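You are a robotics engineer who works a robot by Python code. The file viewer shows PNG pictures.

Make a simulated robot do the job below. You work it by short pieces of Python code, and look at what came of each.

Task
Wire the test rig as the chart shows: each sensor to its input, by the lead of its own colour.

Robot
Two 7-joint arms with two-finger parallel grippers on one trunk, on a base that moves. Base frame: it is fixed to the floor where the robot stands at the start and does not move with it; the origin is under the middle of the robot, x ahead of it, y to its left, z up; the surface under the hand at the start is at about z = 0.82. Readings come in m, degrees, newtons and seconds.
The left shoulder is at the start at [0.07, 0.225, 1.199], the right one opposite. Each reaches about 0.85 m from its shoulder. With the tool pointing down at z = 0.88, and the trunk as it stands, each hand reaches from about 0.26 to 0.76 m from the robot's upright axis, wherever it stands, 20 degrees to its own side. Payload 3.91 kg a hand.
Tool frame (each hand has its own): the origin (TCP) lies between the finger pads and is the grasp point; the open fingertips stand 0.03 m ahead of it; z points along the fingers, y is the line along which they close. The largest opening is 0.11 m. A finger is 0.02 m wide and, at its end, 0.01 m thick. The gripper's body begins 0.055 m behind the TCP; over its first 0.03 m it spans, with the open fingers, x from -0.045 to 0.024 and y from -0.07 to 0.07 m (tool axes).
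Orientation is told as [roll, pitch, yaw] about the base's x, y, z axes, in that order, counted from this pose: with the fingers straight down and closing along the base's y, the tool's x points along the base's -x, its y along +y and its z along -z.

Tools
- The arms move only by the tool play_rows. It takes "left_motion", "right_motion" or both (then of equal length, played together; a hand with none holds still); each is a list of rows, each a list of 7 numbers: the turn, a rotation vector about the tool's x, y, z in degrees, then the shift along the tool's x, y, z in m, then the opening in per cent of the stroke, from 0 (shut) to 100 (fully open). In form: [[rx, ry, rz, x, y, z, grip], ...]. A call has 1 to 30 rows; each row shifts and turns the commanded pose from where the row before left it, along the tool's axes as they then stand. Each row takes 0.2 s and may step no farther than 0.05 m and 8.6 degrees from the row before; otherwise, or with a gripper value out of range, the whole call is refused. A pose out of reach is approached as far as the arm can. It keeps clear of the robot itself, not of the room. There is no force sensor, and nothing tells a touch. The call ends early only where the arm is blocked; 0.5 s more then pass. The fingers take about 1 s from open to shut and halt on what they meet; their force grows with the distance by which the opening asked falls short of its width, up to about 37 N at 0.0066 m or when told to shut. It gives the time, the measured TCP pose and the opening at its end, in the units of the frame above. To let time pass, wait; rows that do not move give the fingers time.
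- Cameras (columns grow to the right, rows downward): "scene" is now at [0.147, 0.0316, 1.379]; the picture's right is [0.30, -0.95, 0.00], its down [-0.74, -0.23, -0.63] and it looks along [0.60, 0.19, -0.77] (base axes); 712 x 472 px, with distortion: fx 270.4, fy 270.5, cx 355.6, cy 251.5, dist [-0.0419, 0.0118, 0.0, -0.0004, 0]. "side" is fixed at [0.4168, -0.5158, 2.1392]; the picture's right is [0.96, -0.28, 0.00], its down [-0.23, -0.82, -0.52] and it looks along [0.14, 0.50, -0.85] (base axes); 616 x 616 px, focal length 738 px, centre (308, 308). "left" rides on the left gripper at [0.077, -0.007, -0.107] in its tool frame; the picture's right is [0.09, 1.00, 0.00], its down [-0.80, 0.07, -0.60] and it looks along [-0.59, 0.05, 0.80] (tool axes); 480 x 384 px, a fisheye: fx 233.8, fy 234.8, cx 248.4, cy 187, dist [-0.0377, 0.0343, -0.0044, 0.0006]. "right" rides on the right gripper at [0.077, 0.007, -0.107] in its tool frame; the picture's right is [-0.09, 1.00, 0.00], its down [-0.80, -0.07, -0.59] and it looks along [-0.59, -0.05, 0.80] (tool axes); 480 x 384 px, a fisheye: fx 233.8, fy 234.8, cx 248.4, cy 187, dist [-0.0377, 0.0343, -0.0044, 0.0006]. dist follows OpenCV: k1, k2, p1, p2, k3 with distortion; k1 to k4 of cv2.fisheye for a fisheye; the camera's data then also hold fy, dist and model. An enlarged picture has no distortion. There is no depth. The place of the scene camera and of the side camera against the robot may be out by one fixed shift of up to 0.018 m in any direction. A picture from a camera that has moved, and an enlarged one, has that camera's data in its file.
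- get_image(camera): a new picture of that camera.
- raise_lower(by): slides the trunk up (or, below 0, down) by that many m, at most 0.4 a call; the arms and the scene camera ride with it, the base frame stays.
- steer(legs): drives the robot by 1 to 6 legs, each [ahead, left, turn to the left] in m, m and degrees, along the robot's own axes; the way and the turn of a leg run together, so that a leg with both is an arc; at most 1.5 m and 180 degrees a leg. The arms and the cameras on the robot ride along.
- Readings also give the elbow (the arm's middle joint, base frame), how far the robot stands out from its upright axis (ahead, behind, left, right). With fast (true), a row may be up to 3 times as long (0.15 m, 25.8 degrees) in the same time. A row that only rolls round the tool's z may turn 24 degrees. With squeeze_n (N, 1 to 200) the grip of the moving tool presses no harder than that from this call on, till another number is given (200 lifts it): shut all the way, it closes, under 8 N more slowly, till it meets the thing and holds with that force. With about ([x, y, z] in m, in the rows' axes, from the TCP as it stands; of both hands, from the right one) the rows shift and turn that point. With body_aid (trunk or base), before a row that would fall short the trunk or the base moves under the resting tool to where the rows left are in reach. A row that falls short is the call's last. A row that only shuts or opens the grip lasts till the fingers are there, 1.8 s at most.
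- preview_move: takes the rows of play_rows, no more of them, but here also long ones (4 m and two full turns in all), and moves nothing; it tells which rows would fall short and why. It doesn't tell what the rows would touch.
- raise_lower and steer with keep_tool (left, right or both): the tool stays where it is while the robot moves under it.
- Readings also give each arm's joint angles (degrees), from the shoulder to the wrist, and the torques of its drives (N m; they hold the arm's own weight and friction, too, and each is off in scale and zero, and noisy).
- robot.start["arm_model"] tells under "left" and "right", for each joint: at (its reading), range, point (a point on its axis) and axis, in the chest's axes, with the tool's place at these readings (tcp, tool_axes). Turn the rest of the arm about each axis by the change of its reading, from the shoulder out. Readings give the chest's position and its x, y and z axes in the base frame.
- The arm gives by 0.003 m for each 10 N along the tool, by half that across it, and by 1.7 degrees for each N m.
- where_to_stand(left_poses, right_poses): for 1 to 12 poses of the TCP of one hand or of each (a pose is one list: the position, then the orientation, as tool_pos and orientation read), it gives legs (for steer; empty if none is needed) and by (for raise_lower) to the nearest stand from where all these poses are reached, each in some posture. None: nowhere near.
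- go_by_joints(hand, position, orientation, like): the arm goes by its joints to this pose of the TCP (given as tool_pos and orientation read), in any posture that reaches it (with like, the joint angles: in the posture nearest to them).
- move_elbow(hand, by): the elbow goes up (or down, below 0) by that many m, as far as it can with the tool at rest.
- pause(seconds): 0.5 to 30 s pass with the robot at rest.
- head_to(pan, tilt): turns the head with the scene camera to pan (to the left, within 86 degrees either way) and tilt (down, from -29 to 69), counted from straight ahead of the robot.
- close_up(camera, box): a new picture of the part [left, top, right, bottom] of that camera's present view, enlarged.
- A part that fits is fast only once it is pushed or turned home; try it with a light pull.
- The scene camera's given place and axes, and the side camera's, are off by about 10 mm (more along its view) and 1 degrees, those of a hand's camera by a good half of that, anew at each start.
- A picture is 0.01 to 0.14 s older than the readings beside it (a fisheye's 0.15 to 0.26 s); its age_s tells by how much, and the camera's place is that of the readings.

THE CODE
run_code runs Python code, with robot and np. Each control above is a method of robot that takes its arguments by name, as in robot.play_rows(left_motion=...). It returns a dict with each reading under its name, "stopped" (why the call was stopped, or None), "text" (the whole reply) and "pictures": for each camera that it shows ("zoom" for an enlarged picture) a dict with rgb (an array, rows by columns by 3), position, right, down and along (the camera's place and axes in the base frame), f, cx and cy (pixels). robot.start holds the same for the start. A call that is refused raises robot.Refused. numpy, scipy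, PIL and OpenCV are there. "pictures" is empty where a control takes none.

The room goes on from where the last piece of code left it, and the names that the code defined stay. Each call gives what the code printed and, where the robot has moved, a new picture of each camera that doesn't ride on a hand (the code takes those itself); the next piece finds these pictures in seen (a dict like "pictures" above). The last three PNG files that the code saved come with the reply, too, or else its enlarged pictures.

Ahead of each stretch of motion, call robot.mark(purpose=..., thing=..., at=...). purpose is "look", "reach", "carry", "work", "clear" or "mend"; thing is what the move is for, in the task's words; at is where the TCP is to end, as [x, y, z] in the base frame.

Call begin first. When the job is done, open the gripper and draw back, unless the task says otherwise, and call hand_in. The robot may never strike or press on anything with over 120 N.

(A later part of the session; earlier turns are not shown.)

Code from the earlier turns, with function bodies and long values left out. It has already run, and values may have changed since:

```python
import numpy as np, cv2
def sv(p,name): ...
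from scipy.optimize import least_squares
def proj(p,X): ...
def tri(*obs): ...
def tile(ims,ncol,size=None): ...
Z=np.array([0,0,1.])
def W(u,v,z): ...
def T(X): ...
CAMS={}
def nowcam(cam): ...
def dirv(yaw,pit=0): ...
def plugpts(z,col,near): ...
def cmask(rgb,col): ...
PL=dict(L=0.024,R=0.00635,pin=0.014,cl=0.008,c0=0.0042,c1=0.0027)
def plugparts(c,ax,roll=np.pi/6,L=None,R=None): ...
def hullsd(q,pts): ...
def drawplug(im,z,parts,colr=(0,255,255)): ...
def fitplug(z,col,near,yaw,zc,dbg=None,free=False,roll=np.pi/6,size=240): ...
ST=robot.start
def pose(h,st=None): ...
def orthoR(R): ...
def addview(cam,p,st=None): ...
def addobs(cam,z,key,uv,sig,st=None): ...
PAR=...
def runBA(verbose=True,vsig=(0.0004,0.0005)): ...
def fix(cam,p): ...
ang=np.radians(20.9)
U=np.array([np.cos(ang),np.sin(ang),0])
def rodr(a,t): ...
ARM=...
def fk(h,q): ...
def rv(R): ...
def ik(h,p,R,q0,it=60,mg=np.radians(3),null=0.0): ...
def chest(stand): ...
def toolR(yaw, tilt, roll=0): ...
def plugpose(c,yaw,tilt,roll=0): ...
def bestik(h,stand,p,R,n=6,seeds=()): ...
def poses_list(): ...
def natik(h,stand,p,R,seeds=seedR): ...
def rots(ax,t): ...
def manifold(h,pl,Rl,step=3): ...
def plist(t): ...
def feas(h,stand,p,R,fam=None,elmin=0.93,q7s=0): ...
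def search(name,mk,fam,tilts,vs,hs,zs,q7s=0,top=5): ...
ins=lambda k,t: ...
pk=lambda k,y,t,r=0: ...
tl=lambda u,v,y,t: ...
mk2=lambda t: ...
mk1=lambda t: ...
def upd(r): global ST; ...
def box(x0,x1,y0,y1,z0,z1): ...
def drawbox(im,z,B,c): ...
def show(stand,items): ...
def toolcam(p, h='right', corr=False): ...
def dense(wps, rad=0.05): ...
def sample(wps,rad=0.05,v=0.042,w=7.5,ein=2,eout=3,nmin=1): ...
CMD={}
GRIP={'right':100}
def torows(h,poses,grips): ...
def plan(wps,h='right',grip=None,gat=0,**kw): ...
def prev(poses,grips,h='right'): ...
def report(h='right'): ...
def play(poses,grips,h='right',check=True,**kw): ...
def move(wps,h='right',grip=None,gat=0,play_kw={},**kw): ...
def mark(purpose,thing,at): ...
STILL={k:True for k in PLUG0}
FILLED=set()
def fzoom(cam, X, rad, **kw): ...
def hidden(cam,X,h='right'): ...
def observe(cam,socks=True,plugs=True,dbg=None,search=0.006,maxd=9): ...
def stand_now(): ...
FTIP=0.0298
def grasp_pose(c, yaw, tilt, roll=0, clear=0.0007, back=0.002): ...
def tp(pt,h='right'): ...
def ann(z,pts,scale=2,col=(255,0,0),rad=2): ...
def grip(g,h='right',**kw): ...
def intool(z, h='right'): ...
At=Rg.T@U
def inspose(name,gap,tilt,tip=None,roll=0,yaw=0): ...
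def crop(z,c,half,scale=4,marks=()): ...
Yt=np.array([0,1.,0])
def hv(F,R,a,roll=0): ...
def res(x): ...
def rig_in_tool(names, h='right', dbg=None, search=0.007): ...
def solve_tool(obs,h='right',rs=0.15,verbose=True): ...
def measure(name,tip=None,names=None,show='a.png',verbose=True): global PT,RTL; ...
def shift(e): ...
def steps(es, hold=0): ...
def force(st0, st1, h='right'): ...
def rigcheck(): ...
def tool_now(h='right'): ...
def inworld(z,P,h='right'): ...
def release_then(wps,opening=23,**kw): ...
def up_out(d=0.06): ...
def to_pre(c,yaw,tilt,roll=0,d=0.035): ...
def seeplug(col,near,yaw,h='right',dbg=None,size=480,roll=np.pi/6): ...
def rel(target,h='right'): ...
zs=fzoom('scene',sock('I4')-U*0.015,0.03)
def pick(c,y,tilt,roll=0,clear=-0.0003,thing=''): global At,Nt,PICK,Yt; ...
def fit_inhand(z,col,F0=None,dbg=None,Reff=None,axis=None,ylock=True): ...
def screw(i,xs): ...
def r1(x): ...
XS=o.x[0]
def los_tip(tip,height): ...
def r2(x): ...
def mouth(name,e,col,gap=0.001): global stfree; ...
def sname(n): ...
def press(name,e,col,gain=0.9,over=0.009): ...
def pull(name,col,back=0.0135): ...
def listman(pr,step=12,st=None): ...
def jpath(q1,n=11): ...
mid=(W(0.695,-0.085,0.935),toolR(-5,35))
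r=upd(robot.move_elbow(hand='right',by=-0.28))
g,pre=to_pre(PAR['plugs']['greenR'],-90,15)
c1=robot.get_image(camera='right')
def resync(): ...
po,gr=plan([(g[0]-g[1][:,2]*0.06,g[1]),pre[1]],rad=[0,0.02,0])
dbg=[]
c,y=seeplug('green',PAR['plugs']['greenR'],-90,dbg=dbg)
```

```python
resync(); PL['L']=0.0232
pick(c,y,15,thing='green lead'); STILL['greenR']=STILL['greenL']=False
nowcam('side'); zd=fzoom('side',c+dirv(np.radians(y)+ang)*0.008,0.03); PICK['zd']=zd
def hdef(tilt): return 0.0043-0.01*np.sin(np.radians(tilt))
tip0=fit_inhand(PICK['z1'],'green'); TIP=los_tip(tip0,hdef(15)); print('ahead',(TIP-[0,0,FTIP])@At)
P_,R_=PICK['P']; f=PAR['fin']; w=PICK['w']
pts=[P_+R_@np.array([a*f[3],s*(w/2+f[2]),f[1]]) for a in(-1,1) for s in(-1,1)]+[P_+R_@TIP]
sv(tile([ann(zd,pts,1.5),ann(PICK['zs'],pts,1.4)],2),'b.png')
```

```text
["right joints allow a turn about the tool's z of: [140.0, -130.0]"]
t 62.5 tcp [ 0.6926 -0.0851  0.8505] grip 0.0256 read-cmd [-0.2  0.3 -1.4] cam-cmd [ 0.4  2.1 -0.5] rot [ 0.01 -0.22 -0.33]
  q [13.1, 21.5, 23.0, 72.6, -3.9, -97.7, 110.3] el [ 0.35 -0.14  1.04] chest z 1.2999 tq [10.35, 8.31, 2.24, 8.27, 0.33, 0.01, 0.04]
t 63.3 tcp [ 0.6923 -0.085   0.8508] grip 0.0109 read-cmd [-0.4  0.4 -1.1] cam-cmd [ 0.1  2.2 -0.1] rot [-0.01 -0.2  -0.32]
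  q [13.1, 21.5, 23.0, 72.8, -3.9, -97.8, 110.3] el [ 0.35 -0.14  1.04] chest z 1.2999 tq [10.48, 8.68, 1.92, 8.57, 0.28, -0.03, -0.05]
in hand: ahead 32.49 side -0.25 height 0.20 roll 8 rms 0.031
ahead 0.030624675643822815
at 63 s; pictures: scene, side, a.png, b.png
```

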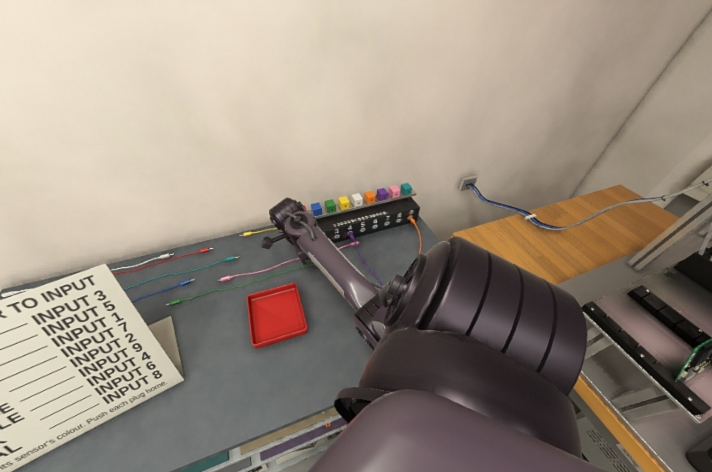

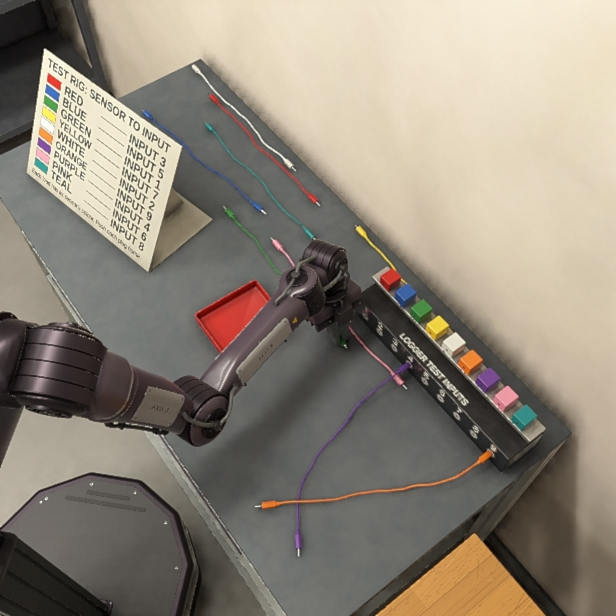

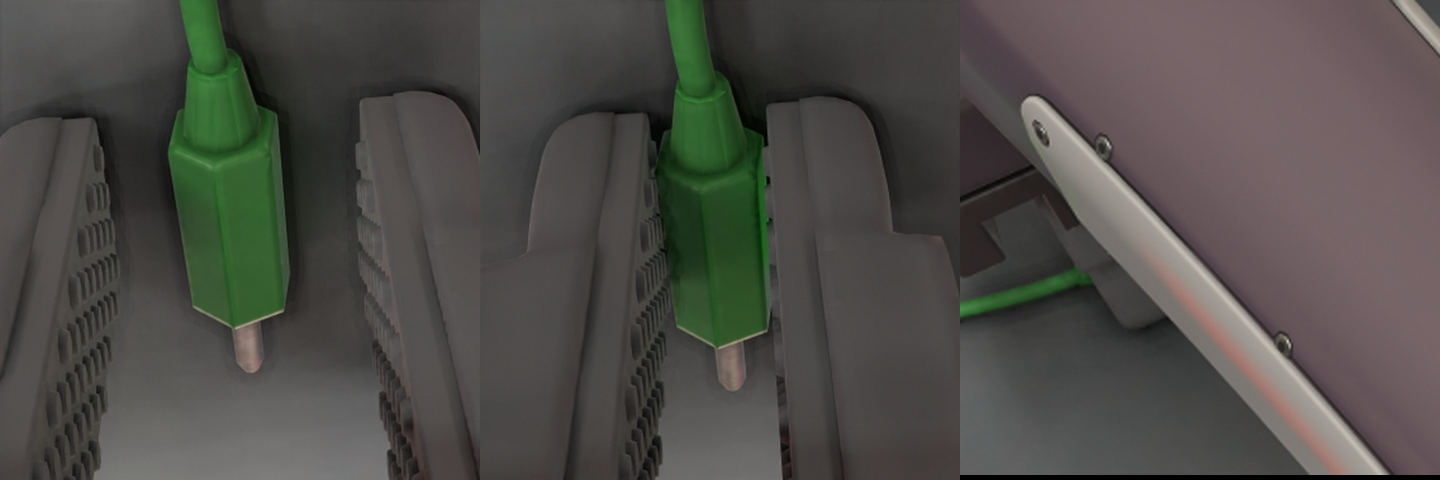

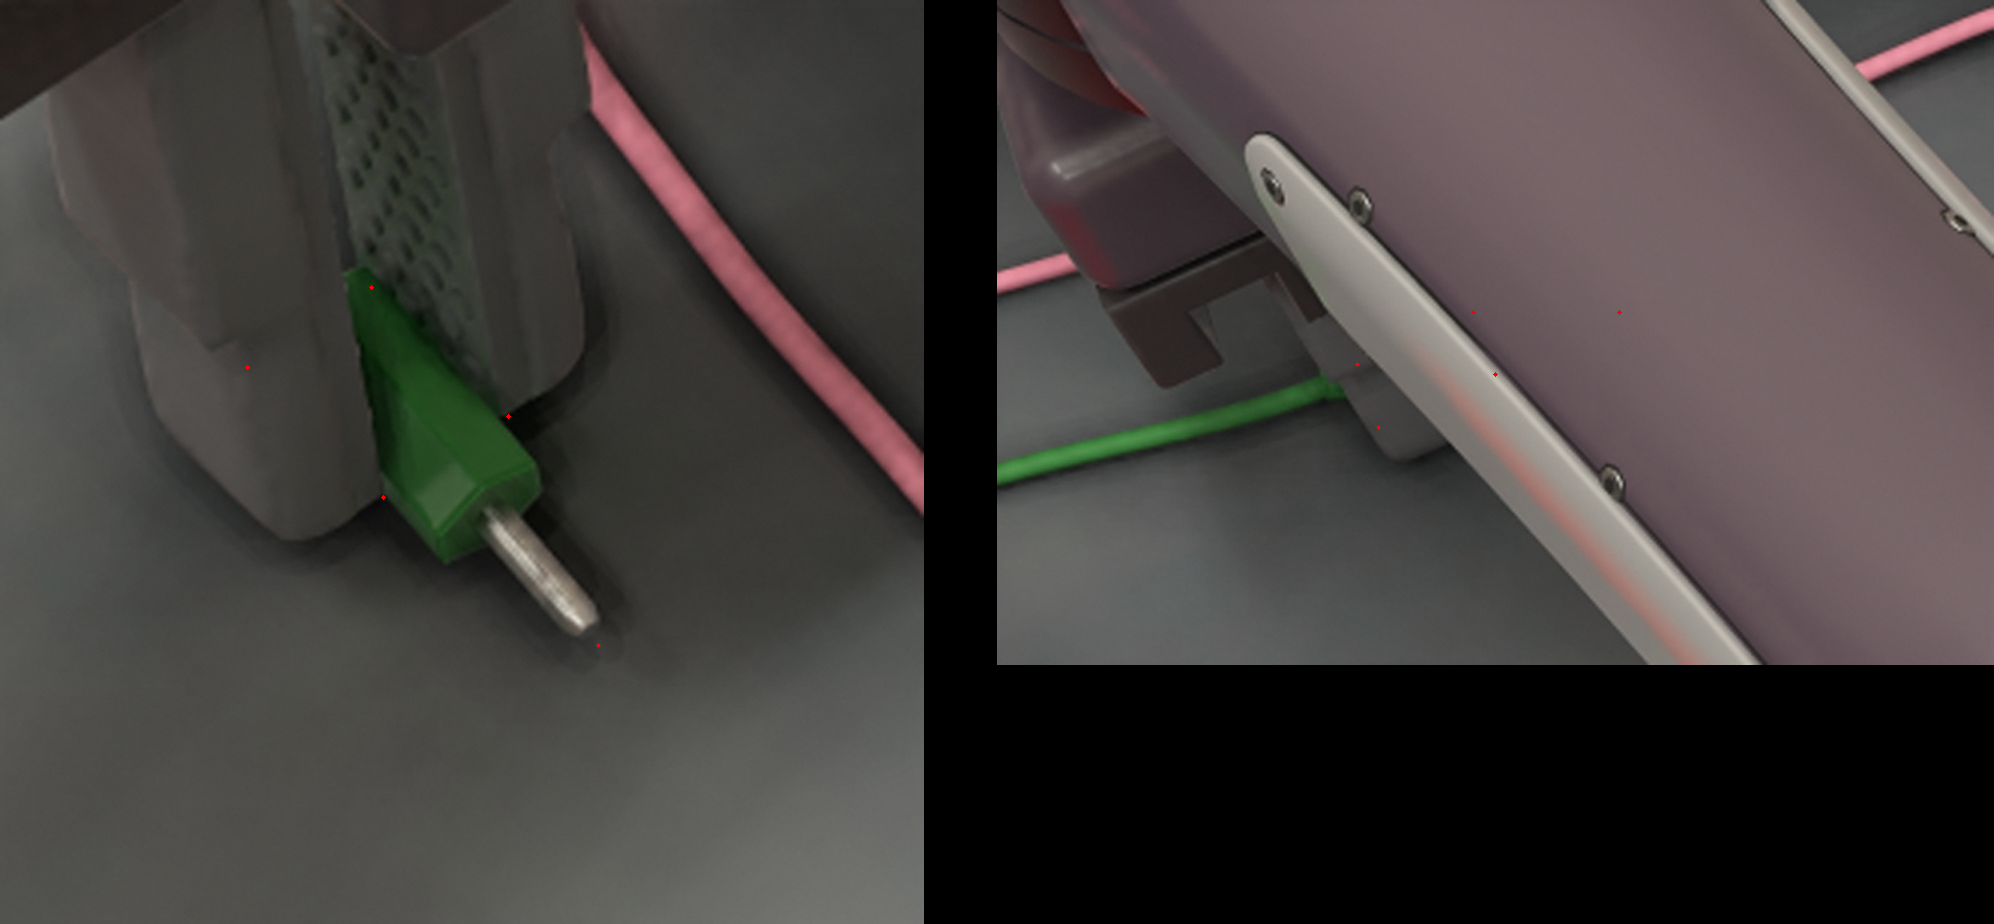

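```python
def tri_tip(z,uv,refs,tip0,P=None,scale=1):
    # refs: list of (tool point, pixel); returns the tip on the hand camera's ray
    P_,R_=P or PICK['P']; px=(np.array([uv]+[r[1] for r in refs],float)+0.5)/scale-0.5
    def rr(x): return (proj(z,P_+np.array([los_tip(tip0,x[0])]+[r[0] for r in refs])@R_.T)+x[1:3]-px).ravel()
    o=least_squares(rr,[0.001,0,0],x_scale=[1e-3,1,1]); t=los_tip(tip0,o.x[0]); print('height %.2f ahead %.2f'%(o.x[0]*1e3,(t-[0,0,FTIP])@At*1e3),'shift',o.x[1:].round(1),'res',o.fun.round(1)); return t
def fc(a,s): f=PAR['fin']; return np.array([a*f[3],s*(ST['right_grip_width']/2+f[2]),f[1]])
TIP=tri_tip(zd,(590,627),[(fc(-1,-1),(384,497)),(fc(-1,1),(505,415))],tip0,scale=1.5)
t1=inspose('I1',0.009,15); p0,R0_=CMD['right']
wps=[(p0+Z*0.05,toolR(-75,15)),(t1[0]-U*0.03+Z*0.012,t1[1]),t1]
po,gr=plan(wps,rad=[0,0.03,0.015,0],eout=3); print(len(po),prev(po,gr))
mark('carry','green lead to input 1',t1[0]); play(po,gr); stfree=ST
e=measure('I1')
```

```text
height 2.77 ahead 29.33 shift [-0.4 -0.3] res [-0.4  0.2 -1.  -0.4  1.4  0.2]
16 every row is in reach
["right joints allow a turn about the tool's z of: [330.0, -290.0]"]
t 67.0 tcp [ 0.7109 -0.0918  0.8774] grip 0.0109 read-cmd [ 0.8 -1.4  0.9] cam-cmd [0.4 0.5 0.6] rot [ 0.08 -0.16 -0.17]
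  q [10.6, 17.6, 43.7, 80.9, -50.6, -82.8, 49.6] el [ 0.33 -0.14  1.02] chest z 1.2997 tq [8.69, 9.81, 1.02, 8.6, 0.28, 0.31, -0.01]
seen ['I3', 'I5', 'I6', 'I7', 'I8', 'S8'] res mrad [0.01 0.19 0.26 0.09 0.22 0.43] dp [-0.6 -0.1  0. ] dr [0.03 0.15 0.01]
I1 tip-socket (in,left,up) mm [-9.   -0.61  0.87] axis yaw -0.11 pitch 0.08 seen-cmd [-0.03 -0.57  0.82]
at 67 s; pictures: scene, side, a.png
```

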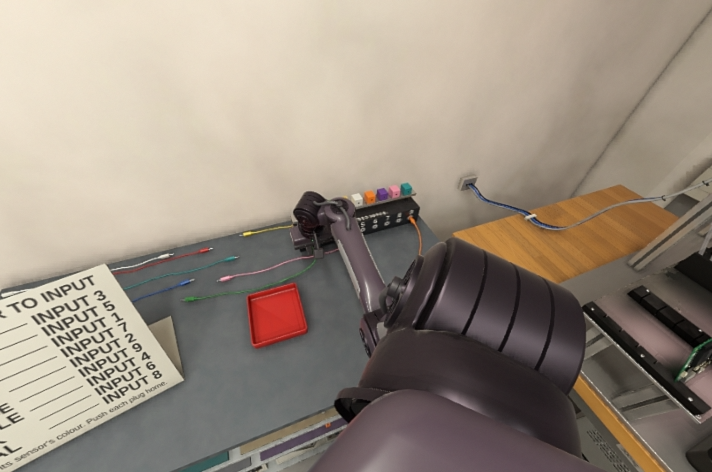

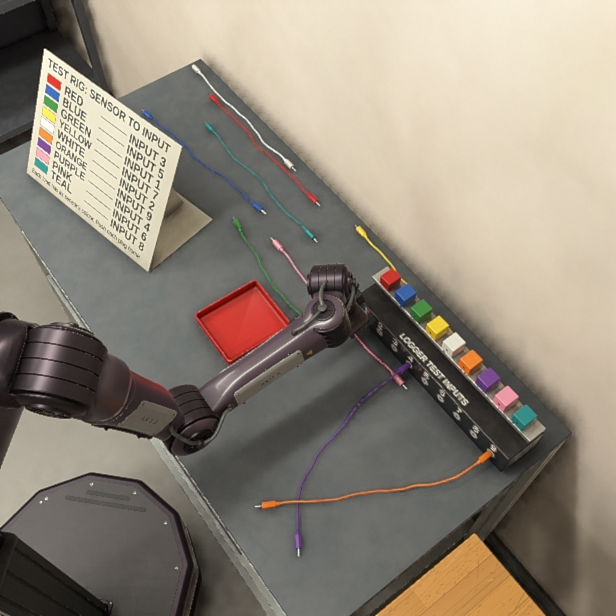

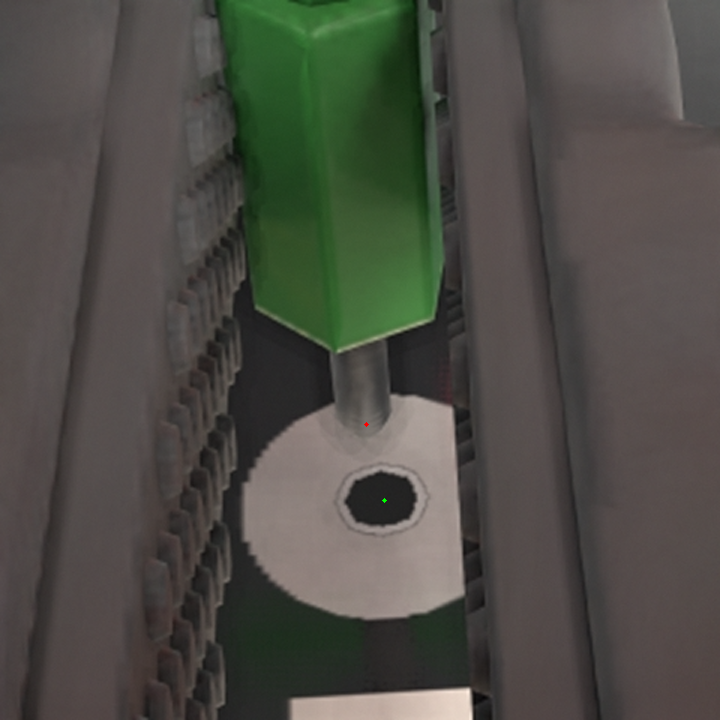

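```python
def insert(name,e,col,back=0.0122):
    e=mouth(name,e,col)
    if abs(e[1])>0.002 or abs(e[2])>0.002: print('far off at the mouth'); return e,False
    e2,ok=press(name,e,col)
    if not ok or e2[0]<0.0122: print('NOT HOME'); return e2,False
    e3=pull(name,col,back)
    ok=e3[0]>e2[0]-0.0005; print('HOLDS' if ok else 'SLIPPED'); return e3,ok
TIP=TIP-Yt*0.00015; e[1]-=0.00015
e3,ok=insert('I1',e,'green')
```

```text
["right joints allow a turn about the tool's z of: [330.0, -290.0]"]
t 67.9 tcp [ 0.7184 -0.0897  0.8765] grip 0.0109 read-cmd [ 0.3 -0.1  0.9] cam-cmd [-1.1  0.8  1.5] rot [ 0.09 -0.11 -0.26]
  q [11.3, 18.9, 42.4, 79.0, -49.5, -81.9, 49.5] el [ 0.33 -0.14  1.03] chest z 1.2997 tq [9.33, 10.01, 1.76, 8.24, 0.19, 0.2, -0.02]
seen ['I3', 'I5', 'I6', 'I7', 'S7'] res mrad [0.03 0.05 0.2  0.18 0.23] dp [-0.5  0.9 -0.7] dr [0.03 0.04 0.04]
I1 tip-socket (in,left,up) mm [-1.9   1.82 -0.28] axis yaw -0.17 pitch 0.17 seen-cmd [-0.98  1.29  0.48]
["right joints allow a turn about the tool's z of: [320.0, -290.0]"]
t 69.1 tcp [ 0.724  -0.0928  0.8763] grip 0.0109 read-cmd [-2.  -1.6  0.5] cam-cmd [-3.1 -0.2  0.6] rot [ 0.01  0.09 -0.15]
  q [12.2, 20.1, 41.9, 76.8, -48.9, -81.4, 49.0] el [ 0.34 -0.14  1.03] chest z 1.2994 tq [10.91, 11.28, 1.46, 8.8, 0.61, 0.63, -0.08]
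I1 tip-socket (in,left,up) mm [ 4.   -0.17 -0.39] axis yaw -0.12 pitch -0.04 seen-cmd [-2.88  0.92  0.25]
force [ 3.8 -0.  -0.1]
["right joints allow a turn about the tool's z of: [320.0, -290.0]"]
t 70.3 tcp [ 0.735  -0.091   0.8761] grip 0.0109 read-cmd [-8.   0.2  0.3] cam-cmd [-8.7  1.4  0.6] rot [-0.24  1.06 -0.03]
  q [14.7, 22.5, 40.1, 72.1, -47.5, -81.0, 48.0] el [ 0.36 -0.15  1.04] chest z 1.2991 tq [15.98, 14.85, 2.55, 11.3, 1.7, 3.0, 0.02]
I1 tip-socket (in,left,up) mm [14.18 -0.15 -0.34] axis yaw -0.01 pitch -1.01 seen-cmd [-9.25  0.98  0.93]
force [19.2  1.1 -1.2]
["right joints allow a turn about the tool's z of: [320.0, -290.0]"]
t 71.6 tcp [ 0.7345 -0.0915  0.8766] grip 0.0109 read-cmd [ 3.7 -0.3  0.8] cam-cmd [2.3 0.1 0.2] rot [ 0.34 -0.38 -0.17]
  q [12.8, 21.1, 41.3, 75.6, -48.1, -80.4, 48.5] el [ 0.34 -0.15  1.04] chest z 1.2996 tq [7.64, 9.4, 1.64, 8.57, 0.04, -0.6, 0.05]
I1 tip-socket (in,left,up) mm [14.05 -0.2  -0.13] axis yaw -0.07 pitch 0.28 seen-cmd [2.22 0.73 0.31]
force [-5.3 -1.1  2.7]
HOLDS
at 72 s; pictures: scene, side, a.png
```

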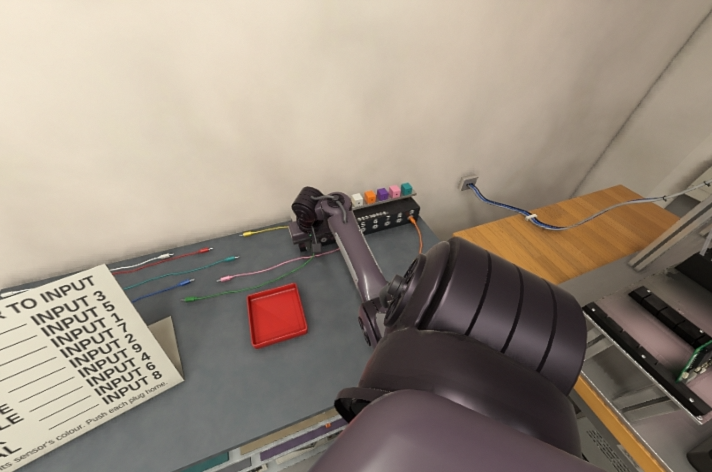

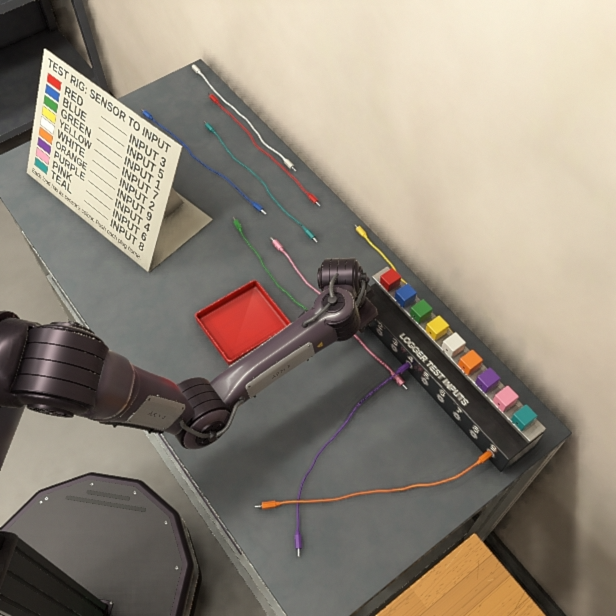

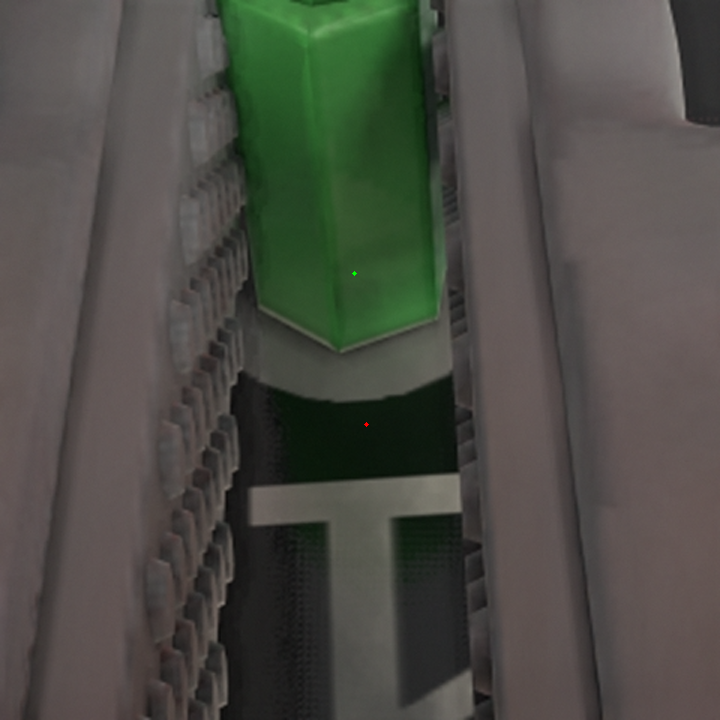

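```python
FILLED.add('I1')
def fm(st,pr,q7s=0): return feas('right',st,*pr,'down',q7s=q7s)[0]
tasks=dict(pinkL=(pk('pinkL',90,20),0),I6=(ins('I6',20),0),teal=(pk('tealR',-90,15),1),I8=(ins('I8',15),0),teal5=(pk('tealR',-90,5),1),I8_5=(ins('I8',5),0),yel=(pk('yellowL',87,0,-27),0),I7=(ins('I7',0),0),blue=(pk('blueR',-82,15),1),I5=(ins('I5',15),0),red=(pk('redR',-90,0,15),1),I3=(ins('I3',0),0),white=(pk('whiteR',-90,0,22),1),I2=(ins('I2',0),0))
print(' '*22,' '.join('%5s'%k for k in tasks))
for h in (44,55):
  for v in (0.0,0.05,0.09,0.13,0.2,0.26):
    for z in (1.18,1.24,1.3):
        st=(0.003,v,h,z); print('%-22s'%str(st),' '.join('%5.0f'%fm(st,*t) for t in tasks.values()))
for st in [(0,0,44,1.3),(0,0.08,44,1.22)]:
  for P in [(0.75,0.11,1.28),(0.55,-0.05,1.28),(0.52,-0.13,1.28)]:
    o=[(round(fm(st,plugpose(W(*P),y,t))),y,t) for y in(-60,-30,0,30,60) for t in(40,60,80,100)]; print(st,P,sorted(o)[::-1][:5])
```

```text
pinkL    I6  teal    I8 teal5  I8_5   yel    I7  blue    I5   red    I3 white    I2
(0.003, 0.0, 44, 1.18)    20    23    -9    22    -9    19    18    13    -9    19    -9     3    -9     3
(0.003, 0.0, 44, 1.24)    31    31    -9    33    -9    26    -5    23    -9    25    -9    11    -9    11
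(0.003, 0.0, 44, 1.3)     31    41    -9    37    -9    24    -9    26    -9    37    -9    25    -9    24
(0.003, 0.05, 44, 1.18)    13    21    -9    28    12    22    28    17    -9    16    -9     4    -9     3
(0.003, 0.05, 44, 1.24)    26    33    -9    33    -9    20    16    23    -9    27    -9    12    -9    11
(0.003, 0.05, 44, 1.3)    34    43    -9    25    -9    -1    -9    10    -9    38    -9    26    -9    25
(0.003, 0.09, 44, 1.18)    11    25    11    28    19    13    33    19    -9    17    -9     5    -9     4
(0.003, 0.09, 44, 1.24)    21    35    -9    24    10    -9    23     9    -9    29    -9    14    -9    12
(0.003, 0.09, 44, 1.3)    33    41    -9     7    -9    -9    -2    -9    -9    40    -9    28    -9    26
(0.003, 0.13, 44, 1.18)     9    28    17    16    19    -9    36    -9    17    21    10     7    -9     5
(0.003, 0.13, 44, 1.24)    17    37     9    -5    20    -9    27    -9     1    32    -9    19    -9    14
(0.003, 0.13, 44, 1.3)    31    34    -9    -9    -9    -9     9    -9    -9    38    -9    28    -9    28
(0.003, 0.2, 44, 1.18)     5    31    16    -9    18    -9    39    -9    13    29    25    16    -9     8
(0.003, 0.2, 44, 1.24)    13    23    22    -9    24    -9    30    -9    21    32    14    23    -9    21
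(0.003, 0.2, 44, 1.3)     26     6     4    -9    14    -9    14    -9    14    20    -9    21    -9    27
(0.003, 0.26, 44, 1.18)     3    -9    17    -9    18    -9    38    -9     7    18    32    19    17    17
(0.003, 0.26, 44, 1.24)    11    -9    23    -9    24    -9    29    -9    21     4    22    14    -9    23
(0.003, 0.26, 44, 1.3)    23    -9    14    -9    19    -9    13    -9    26    -9    -1    -9    -9    16
(0.003, 0.0, 55, 1.18)    12    25     8    23    19    21    36    13    -9    17    -9     2    -9     1
(0.003, 0.0, 55, 1.24)    23    30    -9    34    10    26    26    22    -9    26    -9    10    -9     9
(0.003, 0.0, 55, 1.3)     35    41    -9    35    -9    20     8    25    -9    35    -9    22    -9    20
(0.003, 0.05, 55, 1.18)     9    21    16    28    18    22    41    18    14    15    13     3    -9     2
(0.003, 0.05, 55, 1.24)    17    33    13    31    23    13    33    22    -9    26    -9    11    -9    10
(0.003, 0.05, 55, 1.3)    31    43    -9    19     6    -9    19     3    -9    38    -9    24    -9    22
(0.003, 0.09, 55, 1.18)     7    25    15    25    16    -5    42    15    15    17    24     5    -9     3
(0.003, 0.09, 55, 1.24)    15    35    21    15    23    -9    36    -9    19    29    11    13    -9    11
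(0.003, 0.09, 55, 1.3)    27    40     3    -9    17    -9    23    -9    -9    39    -9    28    -9    24
(0.003, 0.13, 55, 1.18)     5    30    14    -9    13    -9    43    -9    13    22    31     7    -9     5
(0.003, 0.13, 55, 1.24)    13    35    21    -9    24    -9    38    -9    20    33    21    18    -9    13
(0.003, 0.13, 55, 1.3)    25    29    15    -9    23    -9    26    -9    17    37    -5    28    -9    27
(0.003, 0.2, 55, 1.18)     2    24    10    -9    10    -9    43    -9     5    28    32    16    25     8
(0.003, 0.2, 55, 1.24)    10    13    23    -9    24    -9    38    -9    17    26    31    23    12    21
(0.003, 0.2, 55, 1.3)     21    -9    25    -9    29    -9    26    -9    26    11    17    19    -9    27
(0.003, 0.26, 55, 1.18)     0    -9    10    -9    10    -9    42    -9     4     3    33    19    35    17
(0.003, 0.26, 55, 1.24)     8    -9    23    -9    24    -9    36    -9    13    -9    34     7    26    23
(0.003, 0.26, 55, 1.3)    19    -9    28    -9    29    -9    23    -9    27    -9    22    -9     7    13
(0, 0, 44, 1.3) (0.75, 0.11, 1.28) [(35, 60, 80), (34, 30, 60), (31, 60, 100), (31, 0, 100), (29, 30, 100)]
(0, 0, 44, 1.3) (0.55, -0.05, 1.28) [(-5, 60, 100), (-5, 60, 80), (-5, 60, 60), (-5, 60, 40), (-5, 30, 40)]
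(0, 0, 44, 1.3) (0.52, -0.13, 1.28) [(-5, 60, 100), (-5, 60, 80), (-5, 60, 60), (-5, 60, 40), (-9, 30, 100)]
(0, 0.08, 44, 1.22) (0.75, 0.11, 1.28) [(30, 30, 60), (28, 30, 80), (28, 0, 80), (26, 0, 100), (25, 30, 100)]
(0, 0.08, 44, 1.22) (0.55, -0.05, 1.28) [(-5, 60, 100), (-5, 60, 80), (-5, 60, 60), (-5, 60, 40), (-5, 30, 60)]
(0, 0.08, 44, 1.22) (0.52, -0.13, 1.28) [(-5, 60, 100), (-5, 60, 80), (-5, 30, 100), (-5, 30, 80), (-5, -60, 80)]
at 72 s; pictures: none, as the robot has not moved
```

```python
def track(stand,poses,q=None,h='right',null=0.15,show=True):
    # follows poses with a mid-range posture; returns worst error and margins
    c,Rc=chest(stand); q=np.radians(ST[h+'_joint angles']) if q is None else q; m=ARM[h]; out=[]
    for p,R in poses:
        q,e=ik(h,Rc.T@(p-c),Rc.T@R,q,it=24,null=null); el=T(c+Rc@fk(h,q)[2][3]); mar=np.degrees(np.minimum(q-m['lo'],m['hi']-q)); out.append((e,mar.min(),mar.argmin()+1,el,np.degrees(q)))
    if show:
        k=np.argmin([o[1] for o in out]); print('  rows',len(poses),'max err %.4f'%max(o[0] for o in out),'min margin %.0f (j%d, row %d)'%(out[k][1],out[k][2],k),'elbow low',min((o[3] for o in out),key=lambda e:e[2]).round(2),'end q',out[-1][4].round(0))
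    return q
stA=stand_now(); stR=(stA[0]-0.11,stA[1]-0.18,stA[2],stA[3])
for P in [(0.44,-0.04,1.30),(0.47,-0.06,1.30),(0.52,-0.15,1.3)]:
    o=[(round(feas('right',stR,*plugpose(W(*P),y,t),None,elmin=0.95)[0]),y,t) for y in(-30,0,30,60,90,120) for t in(40,60,80,100)]; print(P,sorted(o)[::-1][:8])
g,pre=to_pre(PAR['plugs']['pinkL'],89.5,20)
q=track(stA,sample([CMD['right'],up_out(0.07)]+pre,rad=0.04)[0])
for yh,th in ((30,70),(60,70),(45,80),(0,70)):
    H=plugpose(W(0.56,0.135,1.30),yh,th); print(yh,th)
    q2=track(stA,sample([g,plugpose(W(0.715,0.26,0.93),80,28),plugpose(W(0.66,0.22,1.15),(80+yh)/2,55),H],rad=0.1)[0],q)
    H2=(H[0]+W(-0.11,-0.18,0),H[1]); t1=inspose('I6',0.009,20)
    q3=track(stR,sample([H2,plugpose(W(0.58,-0.18,1.2),yh/2,55),plugpose(W(0.67,-0.29,0.99),5,25),(t1[0]-U*0.03+Z*0.015,t1[1]),t1],rad=0.1)[0],q2)
```

```text
(0.44, -0.04, 1.3) [(46, 120, 80), (45, 120, 100), (39, 120, 60), (29, 90, 40), (26, 90, 60), (23, 120, 40), (22, 90, 100), (22, 90, 80)]
(0.47, -0.06, 1.3) [(44, 120, 100), (43, 120, 80), (37, 120, 60), (31, 90, 60), (28, 90, 100), (28, 90, 40), (27, 90, 80), (24, 60, 40)]
(0.52, -0.15, 1.3) [(39, 90, 100), (36, 90, 80), (36, 90, 60), (28, 120, 60), (27, 120, 100), (27, 120, 80), (27, 90, 40), (23, 60, 40)]
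  rows 18 max err 0.0000 min margin 20 (j6, row 2) elbow low [ 0.34 -0.1   1.03] end q [ 40.  13.  34.  47. -46. -81. -34.]
30 70
  rows 16 max err 0.0096 min margin 3 (j4, row 13) elbow low [ 0.32 -0.06  1.02] end q [  58.   64.  -53.  141.   81. -108.   -7.]
  rows 17 max err 0.0057 min margin 3 (j4, row 0) elbow low [ 0.23 -0.3   1.03] end q [ 32.  19.  46.  55.  25. -69. -31.]
60 70
  rows 16 max err 0.0819 min margin 3 (j3, row 11) elbow low [0.37 0.03 1.09] end q [ 132.  -20.  144.  135.  -81. -112.  -61.]
  rows 17 max err 0.0736 min margin 3 (j3, row 0) elbow low [ 0.24 -0.24  1.04] end q [ 22.  28.  39.  57. -17. -71.  16.]
45 80
  rows 16 max err 0.0367 min margin 3 (j4, row 13) elbow low [0.25 0.05 1.05] end q [ 31. -20.  40. 141. -81. -73.  41.]
  rows 17 max err 0.0358 min margin 3 (j4, row 0) elbow low [ 0.21 -0.25  1.02] end q [ 32.  19.  45.  55.  25. -69. -31.]
0 70
  rows 18 max err 0.0375 min margin 3 (j6, row 15) elbow low [ 0.31 -0.03  1.03] end q [  43.   58.  -35.  138.    9. -112.   61.]
  rows 18 max err 0.0320 min margin 3 (j6, row 0) elbow low [ 0.22 -0.3   1.03] end q [ 26.  23.  42.  58.   3. -72.  -6.]
at 72 s; pictures: none, as the robot has not moved
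```

```python
def prevlong(wps,h='right'):
    # coarse preview of a long way: at most 30 rows, each a short straight piece
    poses,_=sample([CMD[h]]+list(wps),rad=0.08,ein=0,eout=0); k=np.unique(np.round(np.linspace(0,len(poses)-1,min(30,len(poses)))).astype(int)); po=[poses[i] for i in k]
    t=robot.preview_move(**{h+'_motion':torows(h,po,[GRIP[h]]*len(po))})['text']
    import re; m=re.search(r'\(row (\d+)',t)
    return t[:230]+('' if not m else ' @'+str(T(po[int(m.group(1))-1][0]).round(2)))
g,pre=to_pre(PAR['plugs']['pinkL'],89.5,20); t1=inspose('I6',0.009,20)
base=[up_out(0.07),pre[0],g]
for yh,th,P in ((120,70,(0.46,-0.03,1.29)),(140,60,(0.46,-0.03,1.29)),(110,80,(0.50,-0.05,1.29)),(150,40,(0.46,-0.03,1.29))):
    wps=base+[plugpose(W(0.715,0.26,0.93),90,25),plugpose(W(0.68,0.2,1.24),95,60),plugpose(W(0.58,0.05,1.30),(95+yh)/2,th),plugpose(W(*P),yh,th),plugpose(W(0.62,-0.2,1.17),70,50),plugpose(W(0.68,-0.3,0.97),15,25),t1]
    print(yh,th,P,prevlong(wps))
```

```text
120 70 (0.46, -0.03, 1.29) every row is in reach
140 60 (0.46, -0.03, 1.29) right hand would fall short: row 17, 18, 19, 20, 21, 22, 23, 24, 25, 26, 27, 28, 29, 30 (row 17: joint 1, 3, 5 at its end (1 is at the shoulder); short by 0.006 m and 1.0 degrees; another posture of the arm reaches the last pose;  @[0.58 0.03 1.31]
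110 80 (0.5, -0.05, 1.29) every row is in reach
150 40 (0.46, -0.03, 1.29) right hand would fall short: row 17, 18, 19, 20, 21, 22, 23, 24, 25, 26, 27, 28, 29, 30 (row 17: joint 3, 5 at its end (1 is at the shoulder); short by 0.054 m and 10.0 degrees; another posture of the arm reaches the last pose; wi @[0.56 0.02 1.32]
at 72 s; pictures: scene, side
```

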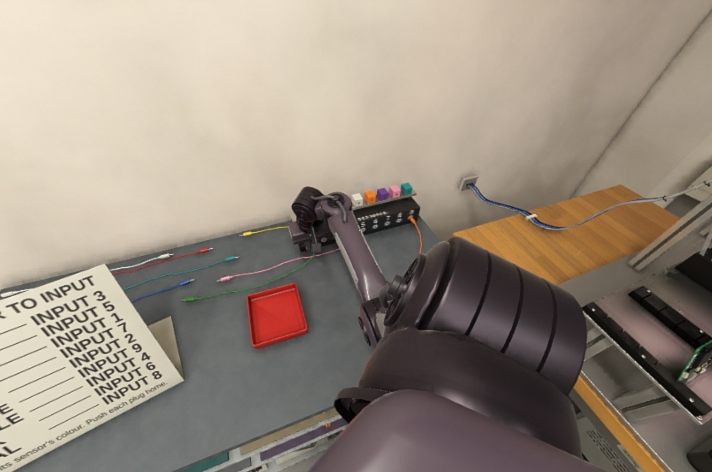

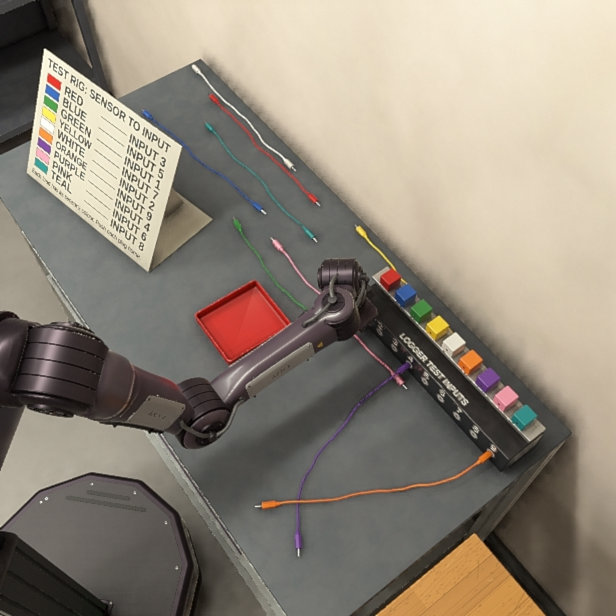

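```python
mark('clear','green plug in input 1',up_out()[0]); grip(23)
mark('reach','pink lead',g[0])
po,gr=plan([up_out(0.07)]+pre,rad=[0,0.04,0.04,0]); print(len(po)); play(po,gr)
dbg=[]; c,y=seeplug('pink',PAR['plugs']['pinkL'],89.5,dbg=dbg); sv(dbg[0],'b.png')
if np.linalg.norm(c-PAR['plugs']['pinkL'])<0.006:
    pick(c,y,20,thing='pink lead'); STILL['pinkR']=STILL['pinkL']=False
def after_pick(col,tilt):
    global tip0,TIP,zd,zs
    tip0=fit_inhand(PICK['z1'],col); TIP=los_tip(tip0,hdef(tilt)); P_,R_=PICK['P']; print('ahead',(TIP-[0,0,FTIP])@At)
    nowcam('side'); X=P_+R_@(TIP-At*0.016); zd=fzoom('side',X,0.03); zs=fzoom('scene',X,0.03)
    pts=[P_+R_@fc(a,s) for a in(-1,1) for s in(-1,1)]+[P_+R_@TIP]+[P_+R_@(screw(i,XS)) for i in range(4)]
    sv(tile([ann(zd,pts,1.5)]+([ann(zs,pts,1.4)] if zs else []),2),'b.png')
after_pick('pink',20)
```

```text
t 72.7 tcp [ 0.7305 -0.0914  0.8767] grip 0.0254 read-cmd [-0.4 -0.2  0.9] cam-cmd [0.4 0.2 0.9] rot [ 0.3  -0.14 -0.22]
  q [12.8, 20.9, 41.5, 75.8, -48.2, -80.7, 48.5] el [ 0.34 -0.15  1.04] chest z 1.2996 tq [10.03, 9.8, 1.99, 8.78, 0.16, 0.12, -0.08]
18
["right joints allow a turn about the tool's z of: [360.0, -250.0]"]
t 77.4 tcp [0.7282 0.1524 0.887 ] grip 0.0254 read-cmd [0.6 2.1 1.9] cam-cmd [0.9 2.4 1.2] rot [-0.2  -0.02 -0.15]
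  q [41.6, 17.4, 29.1, 42.4, -57.5, -75.5, -21.4] el [ 0.42 -0.05  1.1 ] chest z 1.3003 tq [16.43, 5.43, 0.42, 7.91, -0.18, 0.32, -0.02]
plug [0.7286 0.1749 0.8268] yaw 90.5 fit 0.29 off [0.8 0.5 0. ]
["right joints allow a turn about the tool's z of: [360.0, -170.0]"]
t 78.7 tcp [0.7277 0.1601 0.8518] grip 0.0254 read-cmd [-0.2 -0.3  1.4] cam-cmd [1.  0.4 1.8] rot [ 0.   -0.13 -0.37]
  q [42.2, 18.8, 23.7, 35.2, -49.9, -67.9, -27.7] el [ 0.42 -0.04  1.1 ] chest z 1.3003 tq [15.94, 4.99, 0.38, 7.72, -0.13, 0.51, -0.06]
t 79.6 tcp [0.7277 0.1605 0.8515] grip 0.0107 read-cmd [-0.2  0.   1.1] cam-cmd [0.8 0.7 1.1] rot [-0.   -0.08  0.15]
  q [42.5, 18.9, 23.5, 34.6, -49.8, -67.8, -28.3] el [ 0.43 -0.05  1.11] chest z 1.3003 tq [16.23, 5.3, 1.06, 8.15, -0.27, 0.32, -0.05]
in hand: ahead 28.45 side -0.03 height 3.08 roll 3 rms 0.066
ahead 0.031619526076256926
at 80 s; pictures: scene, side, a.png, b.png
```

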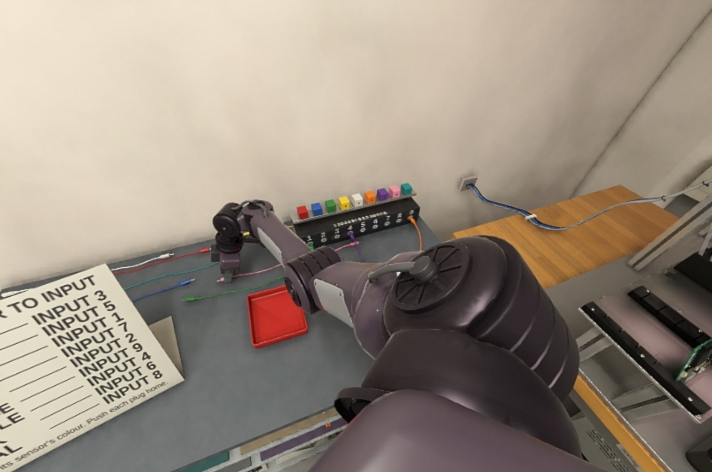

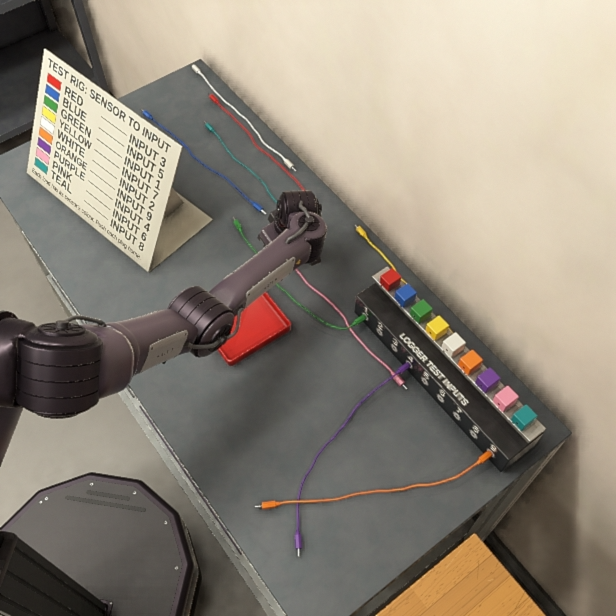

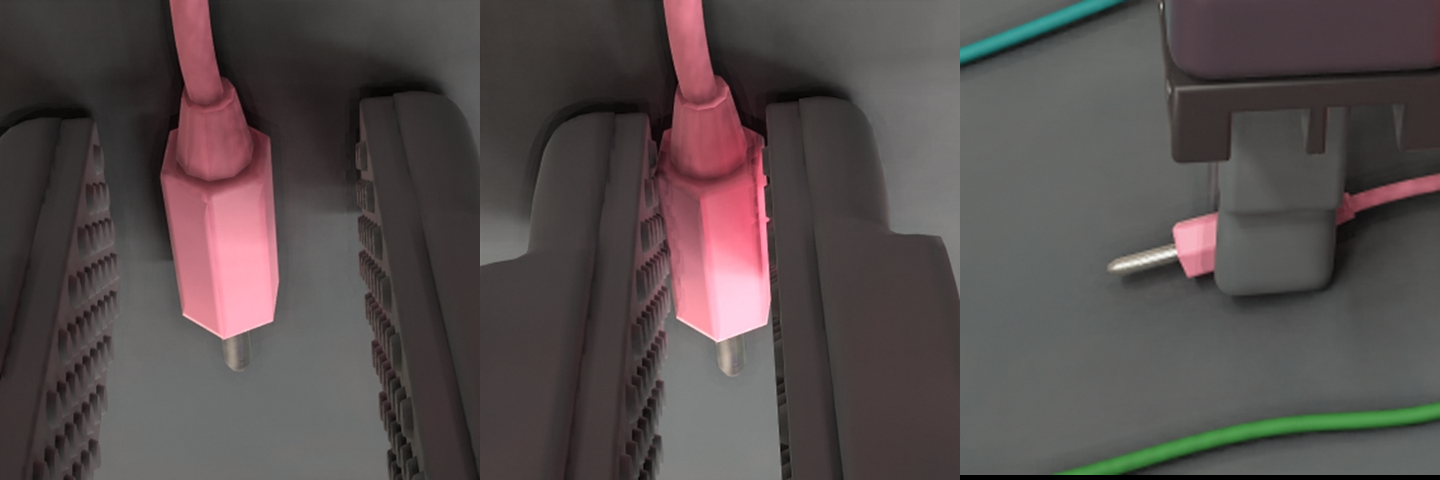

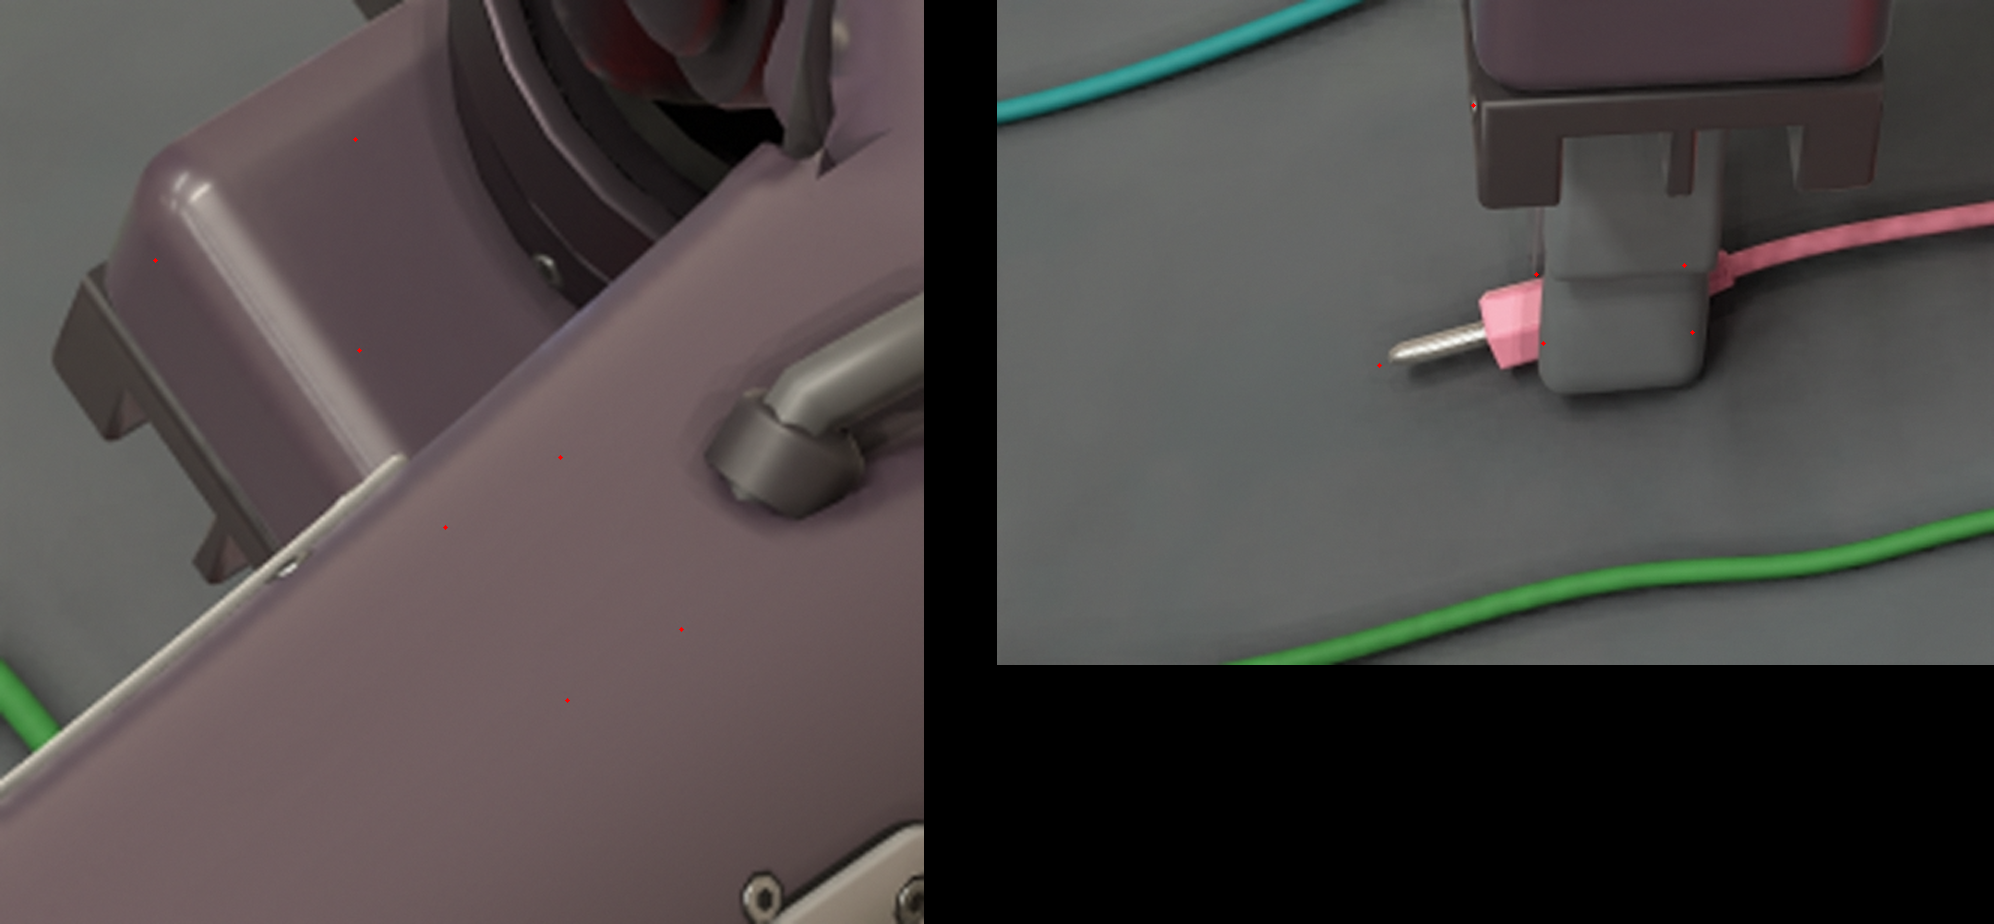

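```python
TIP=tri_tip(zs,(393,358),[(fc(-1,-1),(539,275)),(screw(3,XS),(476,105))],tip0,scale=1.4)
def hp(u,v,z,yaw,tilt,roll=0):
    R=toolR(yaw,tilt,roll); return W(u,v,z)-R@(TIP-At*0.026),R
t1=inspose('I6',0.009,20)
up=[hp(0.725,0.255,0.90,90,22),hp(0.715,0.22,1.12,92,45),hp(0.69,0.15,1.29,97,65),hp(0.56,0.03,1.305,108,72),hp(0.455,-0.02,1.29,120,72)]
down=[hp(0.60,-0.17,1.18,75,52),hp(0.68,-0.29,0.98,20,27),(t1[0]-U*0.03+Z*0.015,t1[1]),t1]
print(prevlong(up+down))
po,gr=plan(up,rad=[0,0.06,0.1,0.1,0.08,0],eout=5); print(len(po),prev(po,gr))
mark('carry','pink lead to input 6',t1[0]); play(po,gr)
```

```text
height 2.15 ahead 29.78 shift [0.2 0.5] res [-0.5 -0.6  0.5  0.   0.   0.6]
every row is in reach
22 every row is in reach
["right joints allow a turn about the tool's z of: [130.0, -300.0]"]
t 86.2 tcp [ 0.4674 -0.0476  1.2951] grip 0.0107 read-cmd [-2.  -2.4  0.2] cam-cmd [-1.4 -0.6 -0.8] rot [ 0.05 -0.14  0.1 ]
  q [74.1, 127.1, -64.7, 119.5, -32.5, 81.8, 65.5] el [ 0.27 -0.4   1.35] chest z 1.2975 tq [0.24, 2.72, 8.44, -1.89, 0.91, 0.49, -0.05]
at 86 s; pictures: scene, side
```

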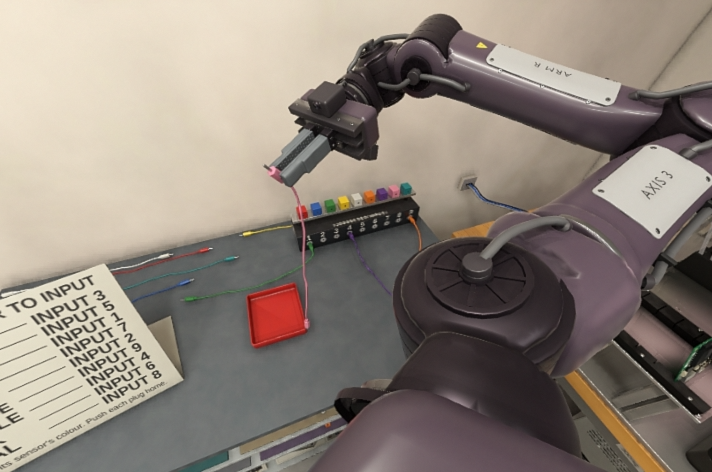

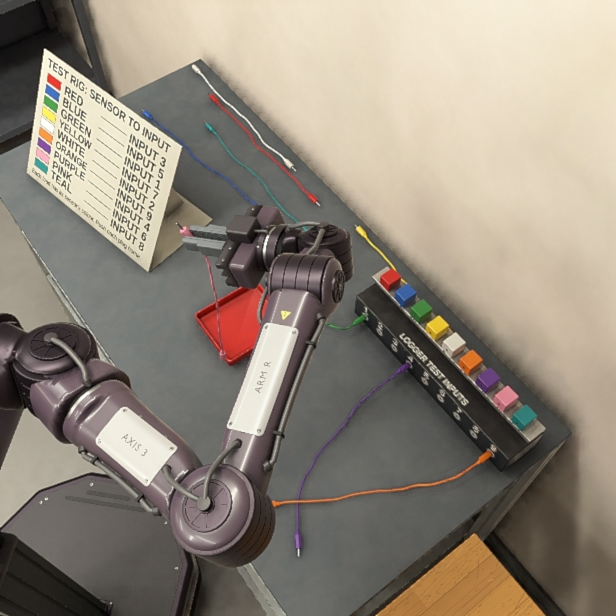

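```python
nowcam('scene'); nowcam('side'); nowcam('right')
X,e_=tri((fix('scene',CAMS['scene']),(307,324)),(fix('side',CAMS['side']),(223,355))); print(T(X),e_)
a=fzoom('scene',X,0.04); b=fzoom('side',X,0.04); P_,R_=tool_now(); zs=fzoom('scene',P_+R_@(TIP-At*0.02),0.03)
pts=[P_+R_@fc(a_,s) for a_ in(-1,1) for s in(-1,1)]+[P_+R_@TIP,P_+R_@(TIP-At*0.014)]
sv(tile([a['rgb'][:,116:596],cv2.resize(b['rgb'],(480,480))],2),'a.png'); sv(ann(zs,pts,1.5),'b.png')
```

```text
[ 0.4698 -0.012   0.8898] [0.0008 0.0008]
at 90 s; pictures: a.png, b.png
```

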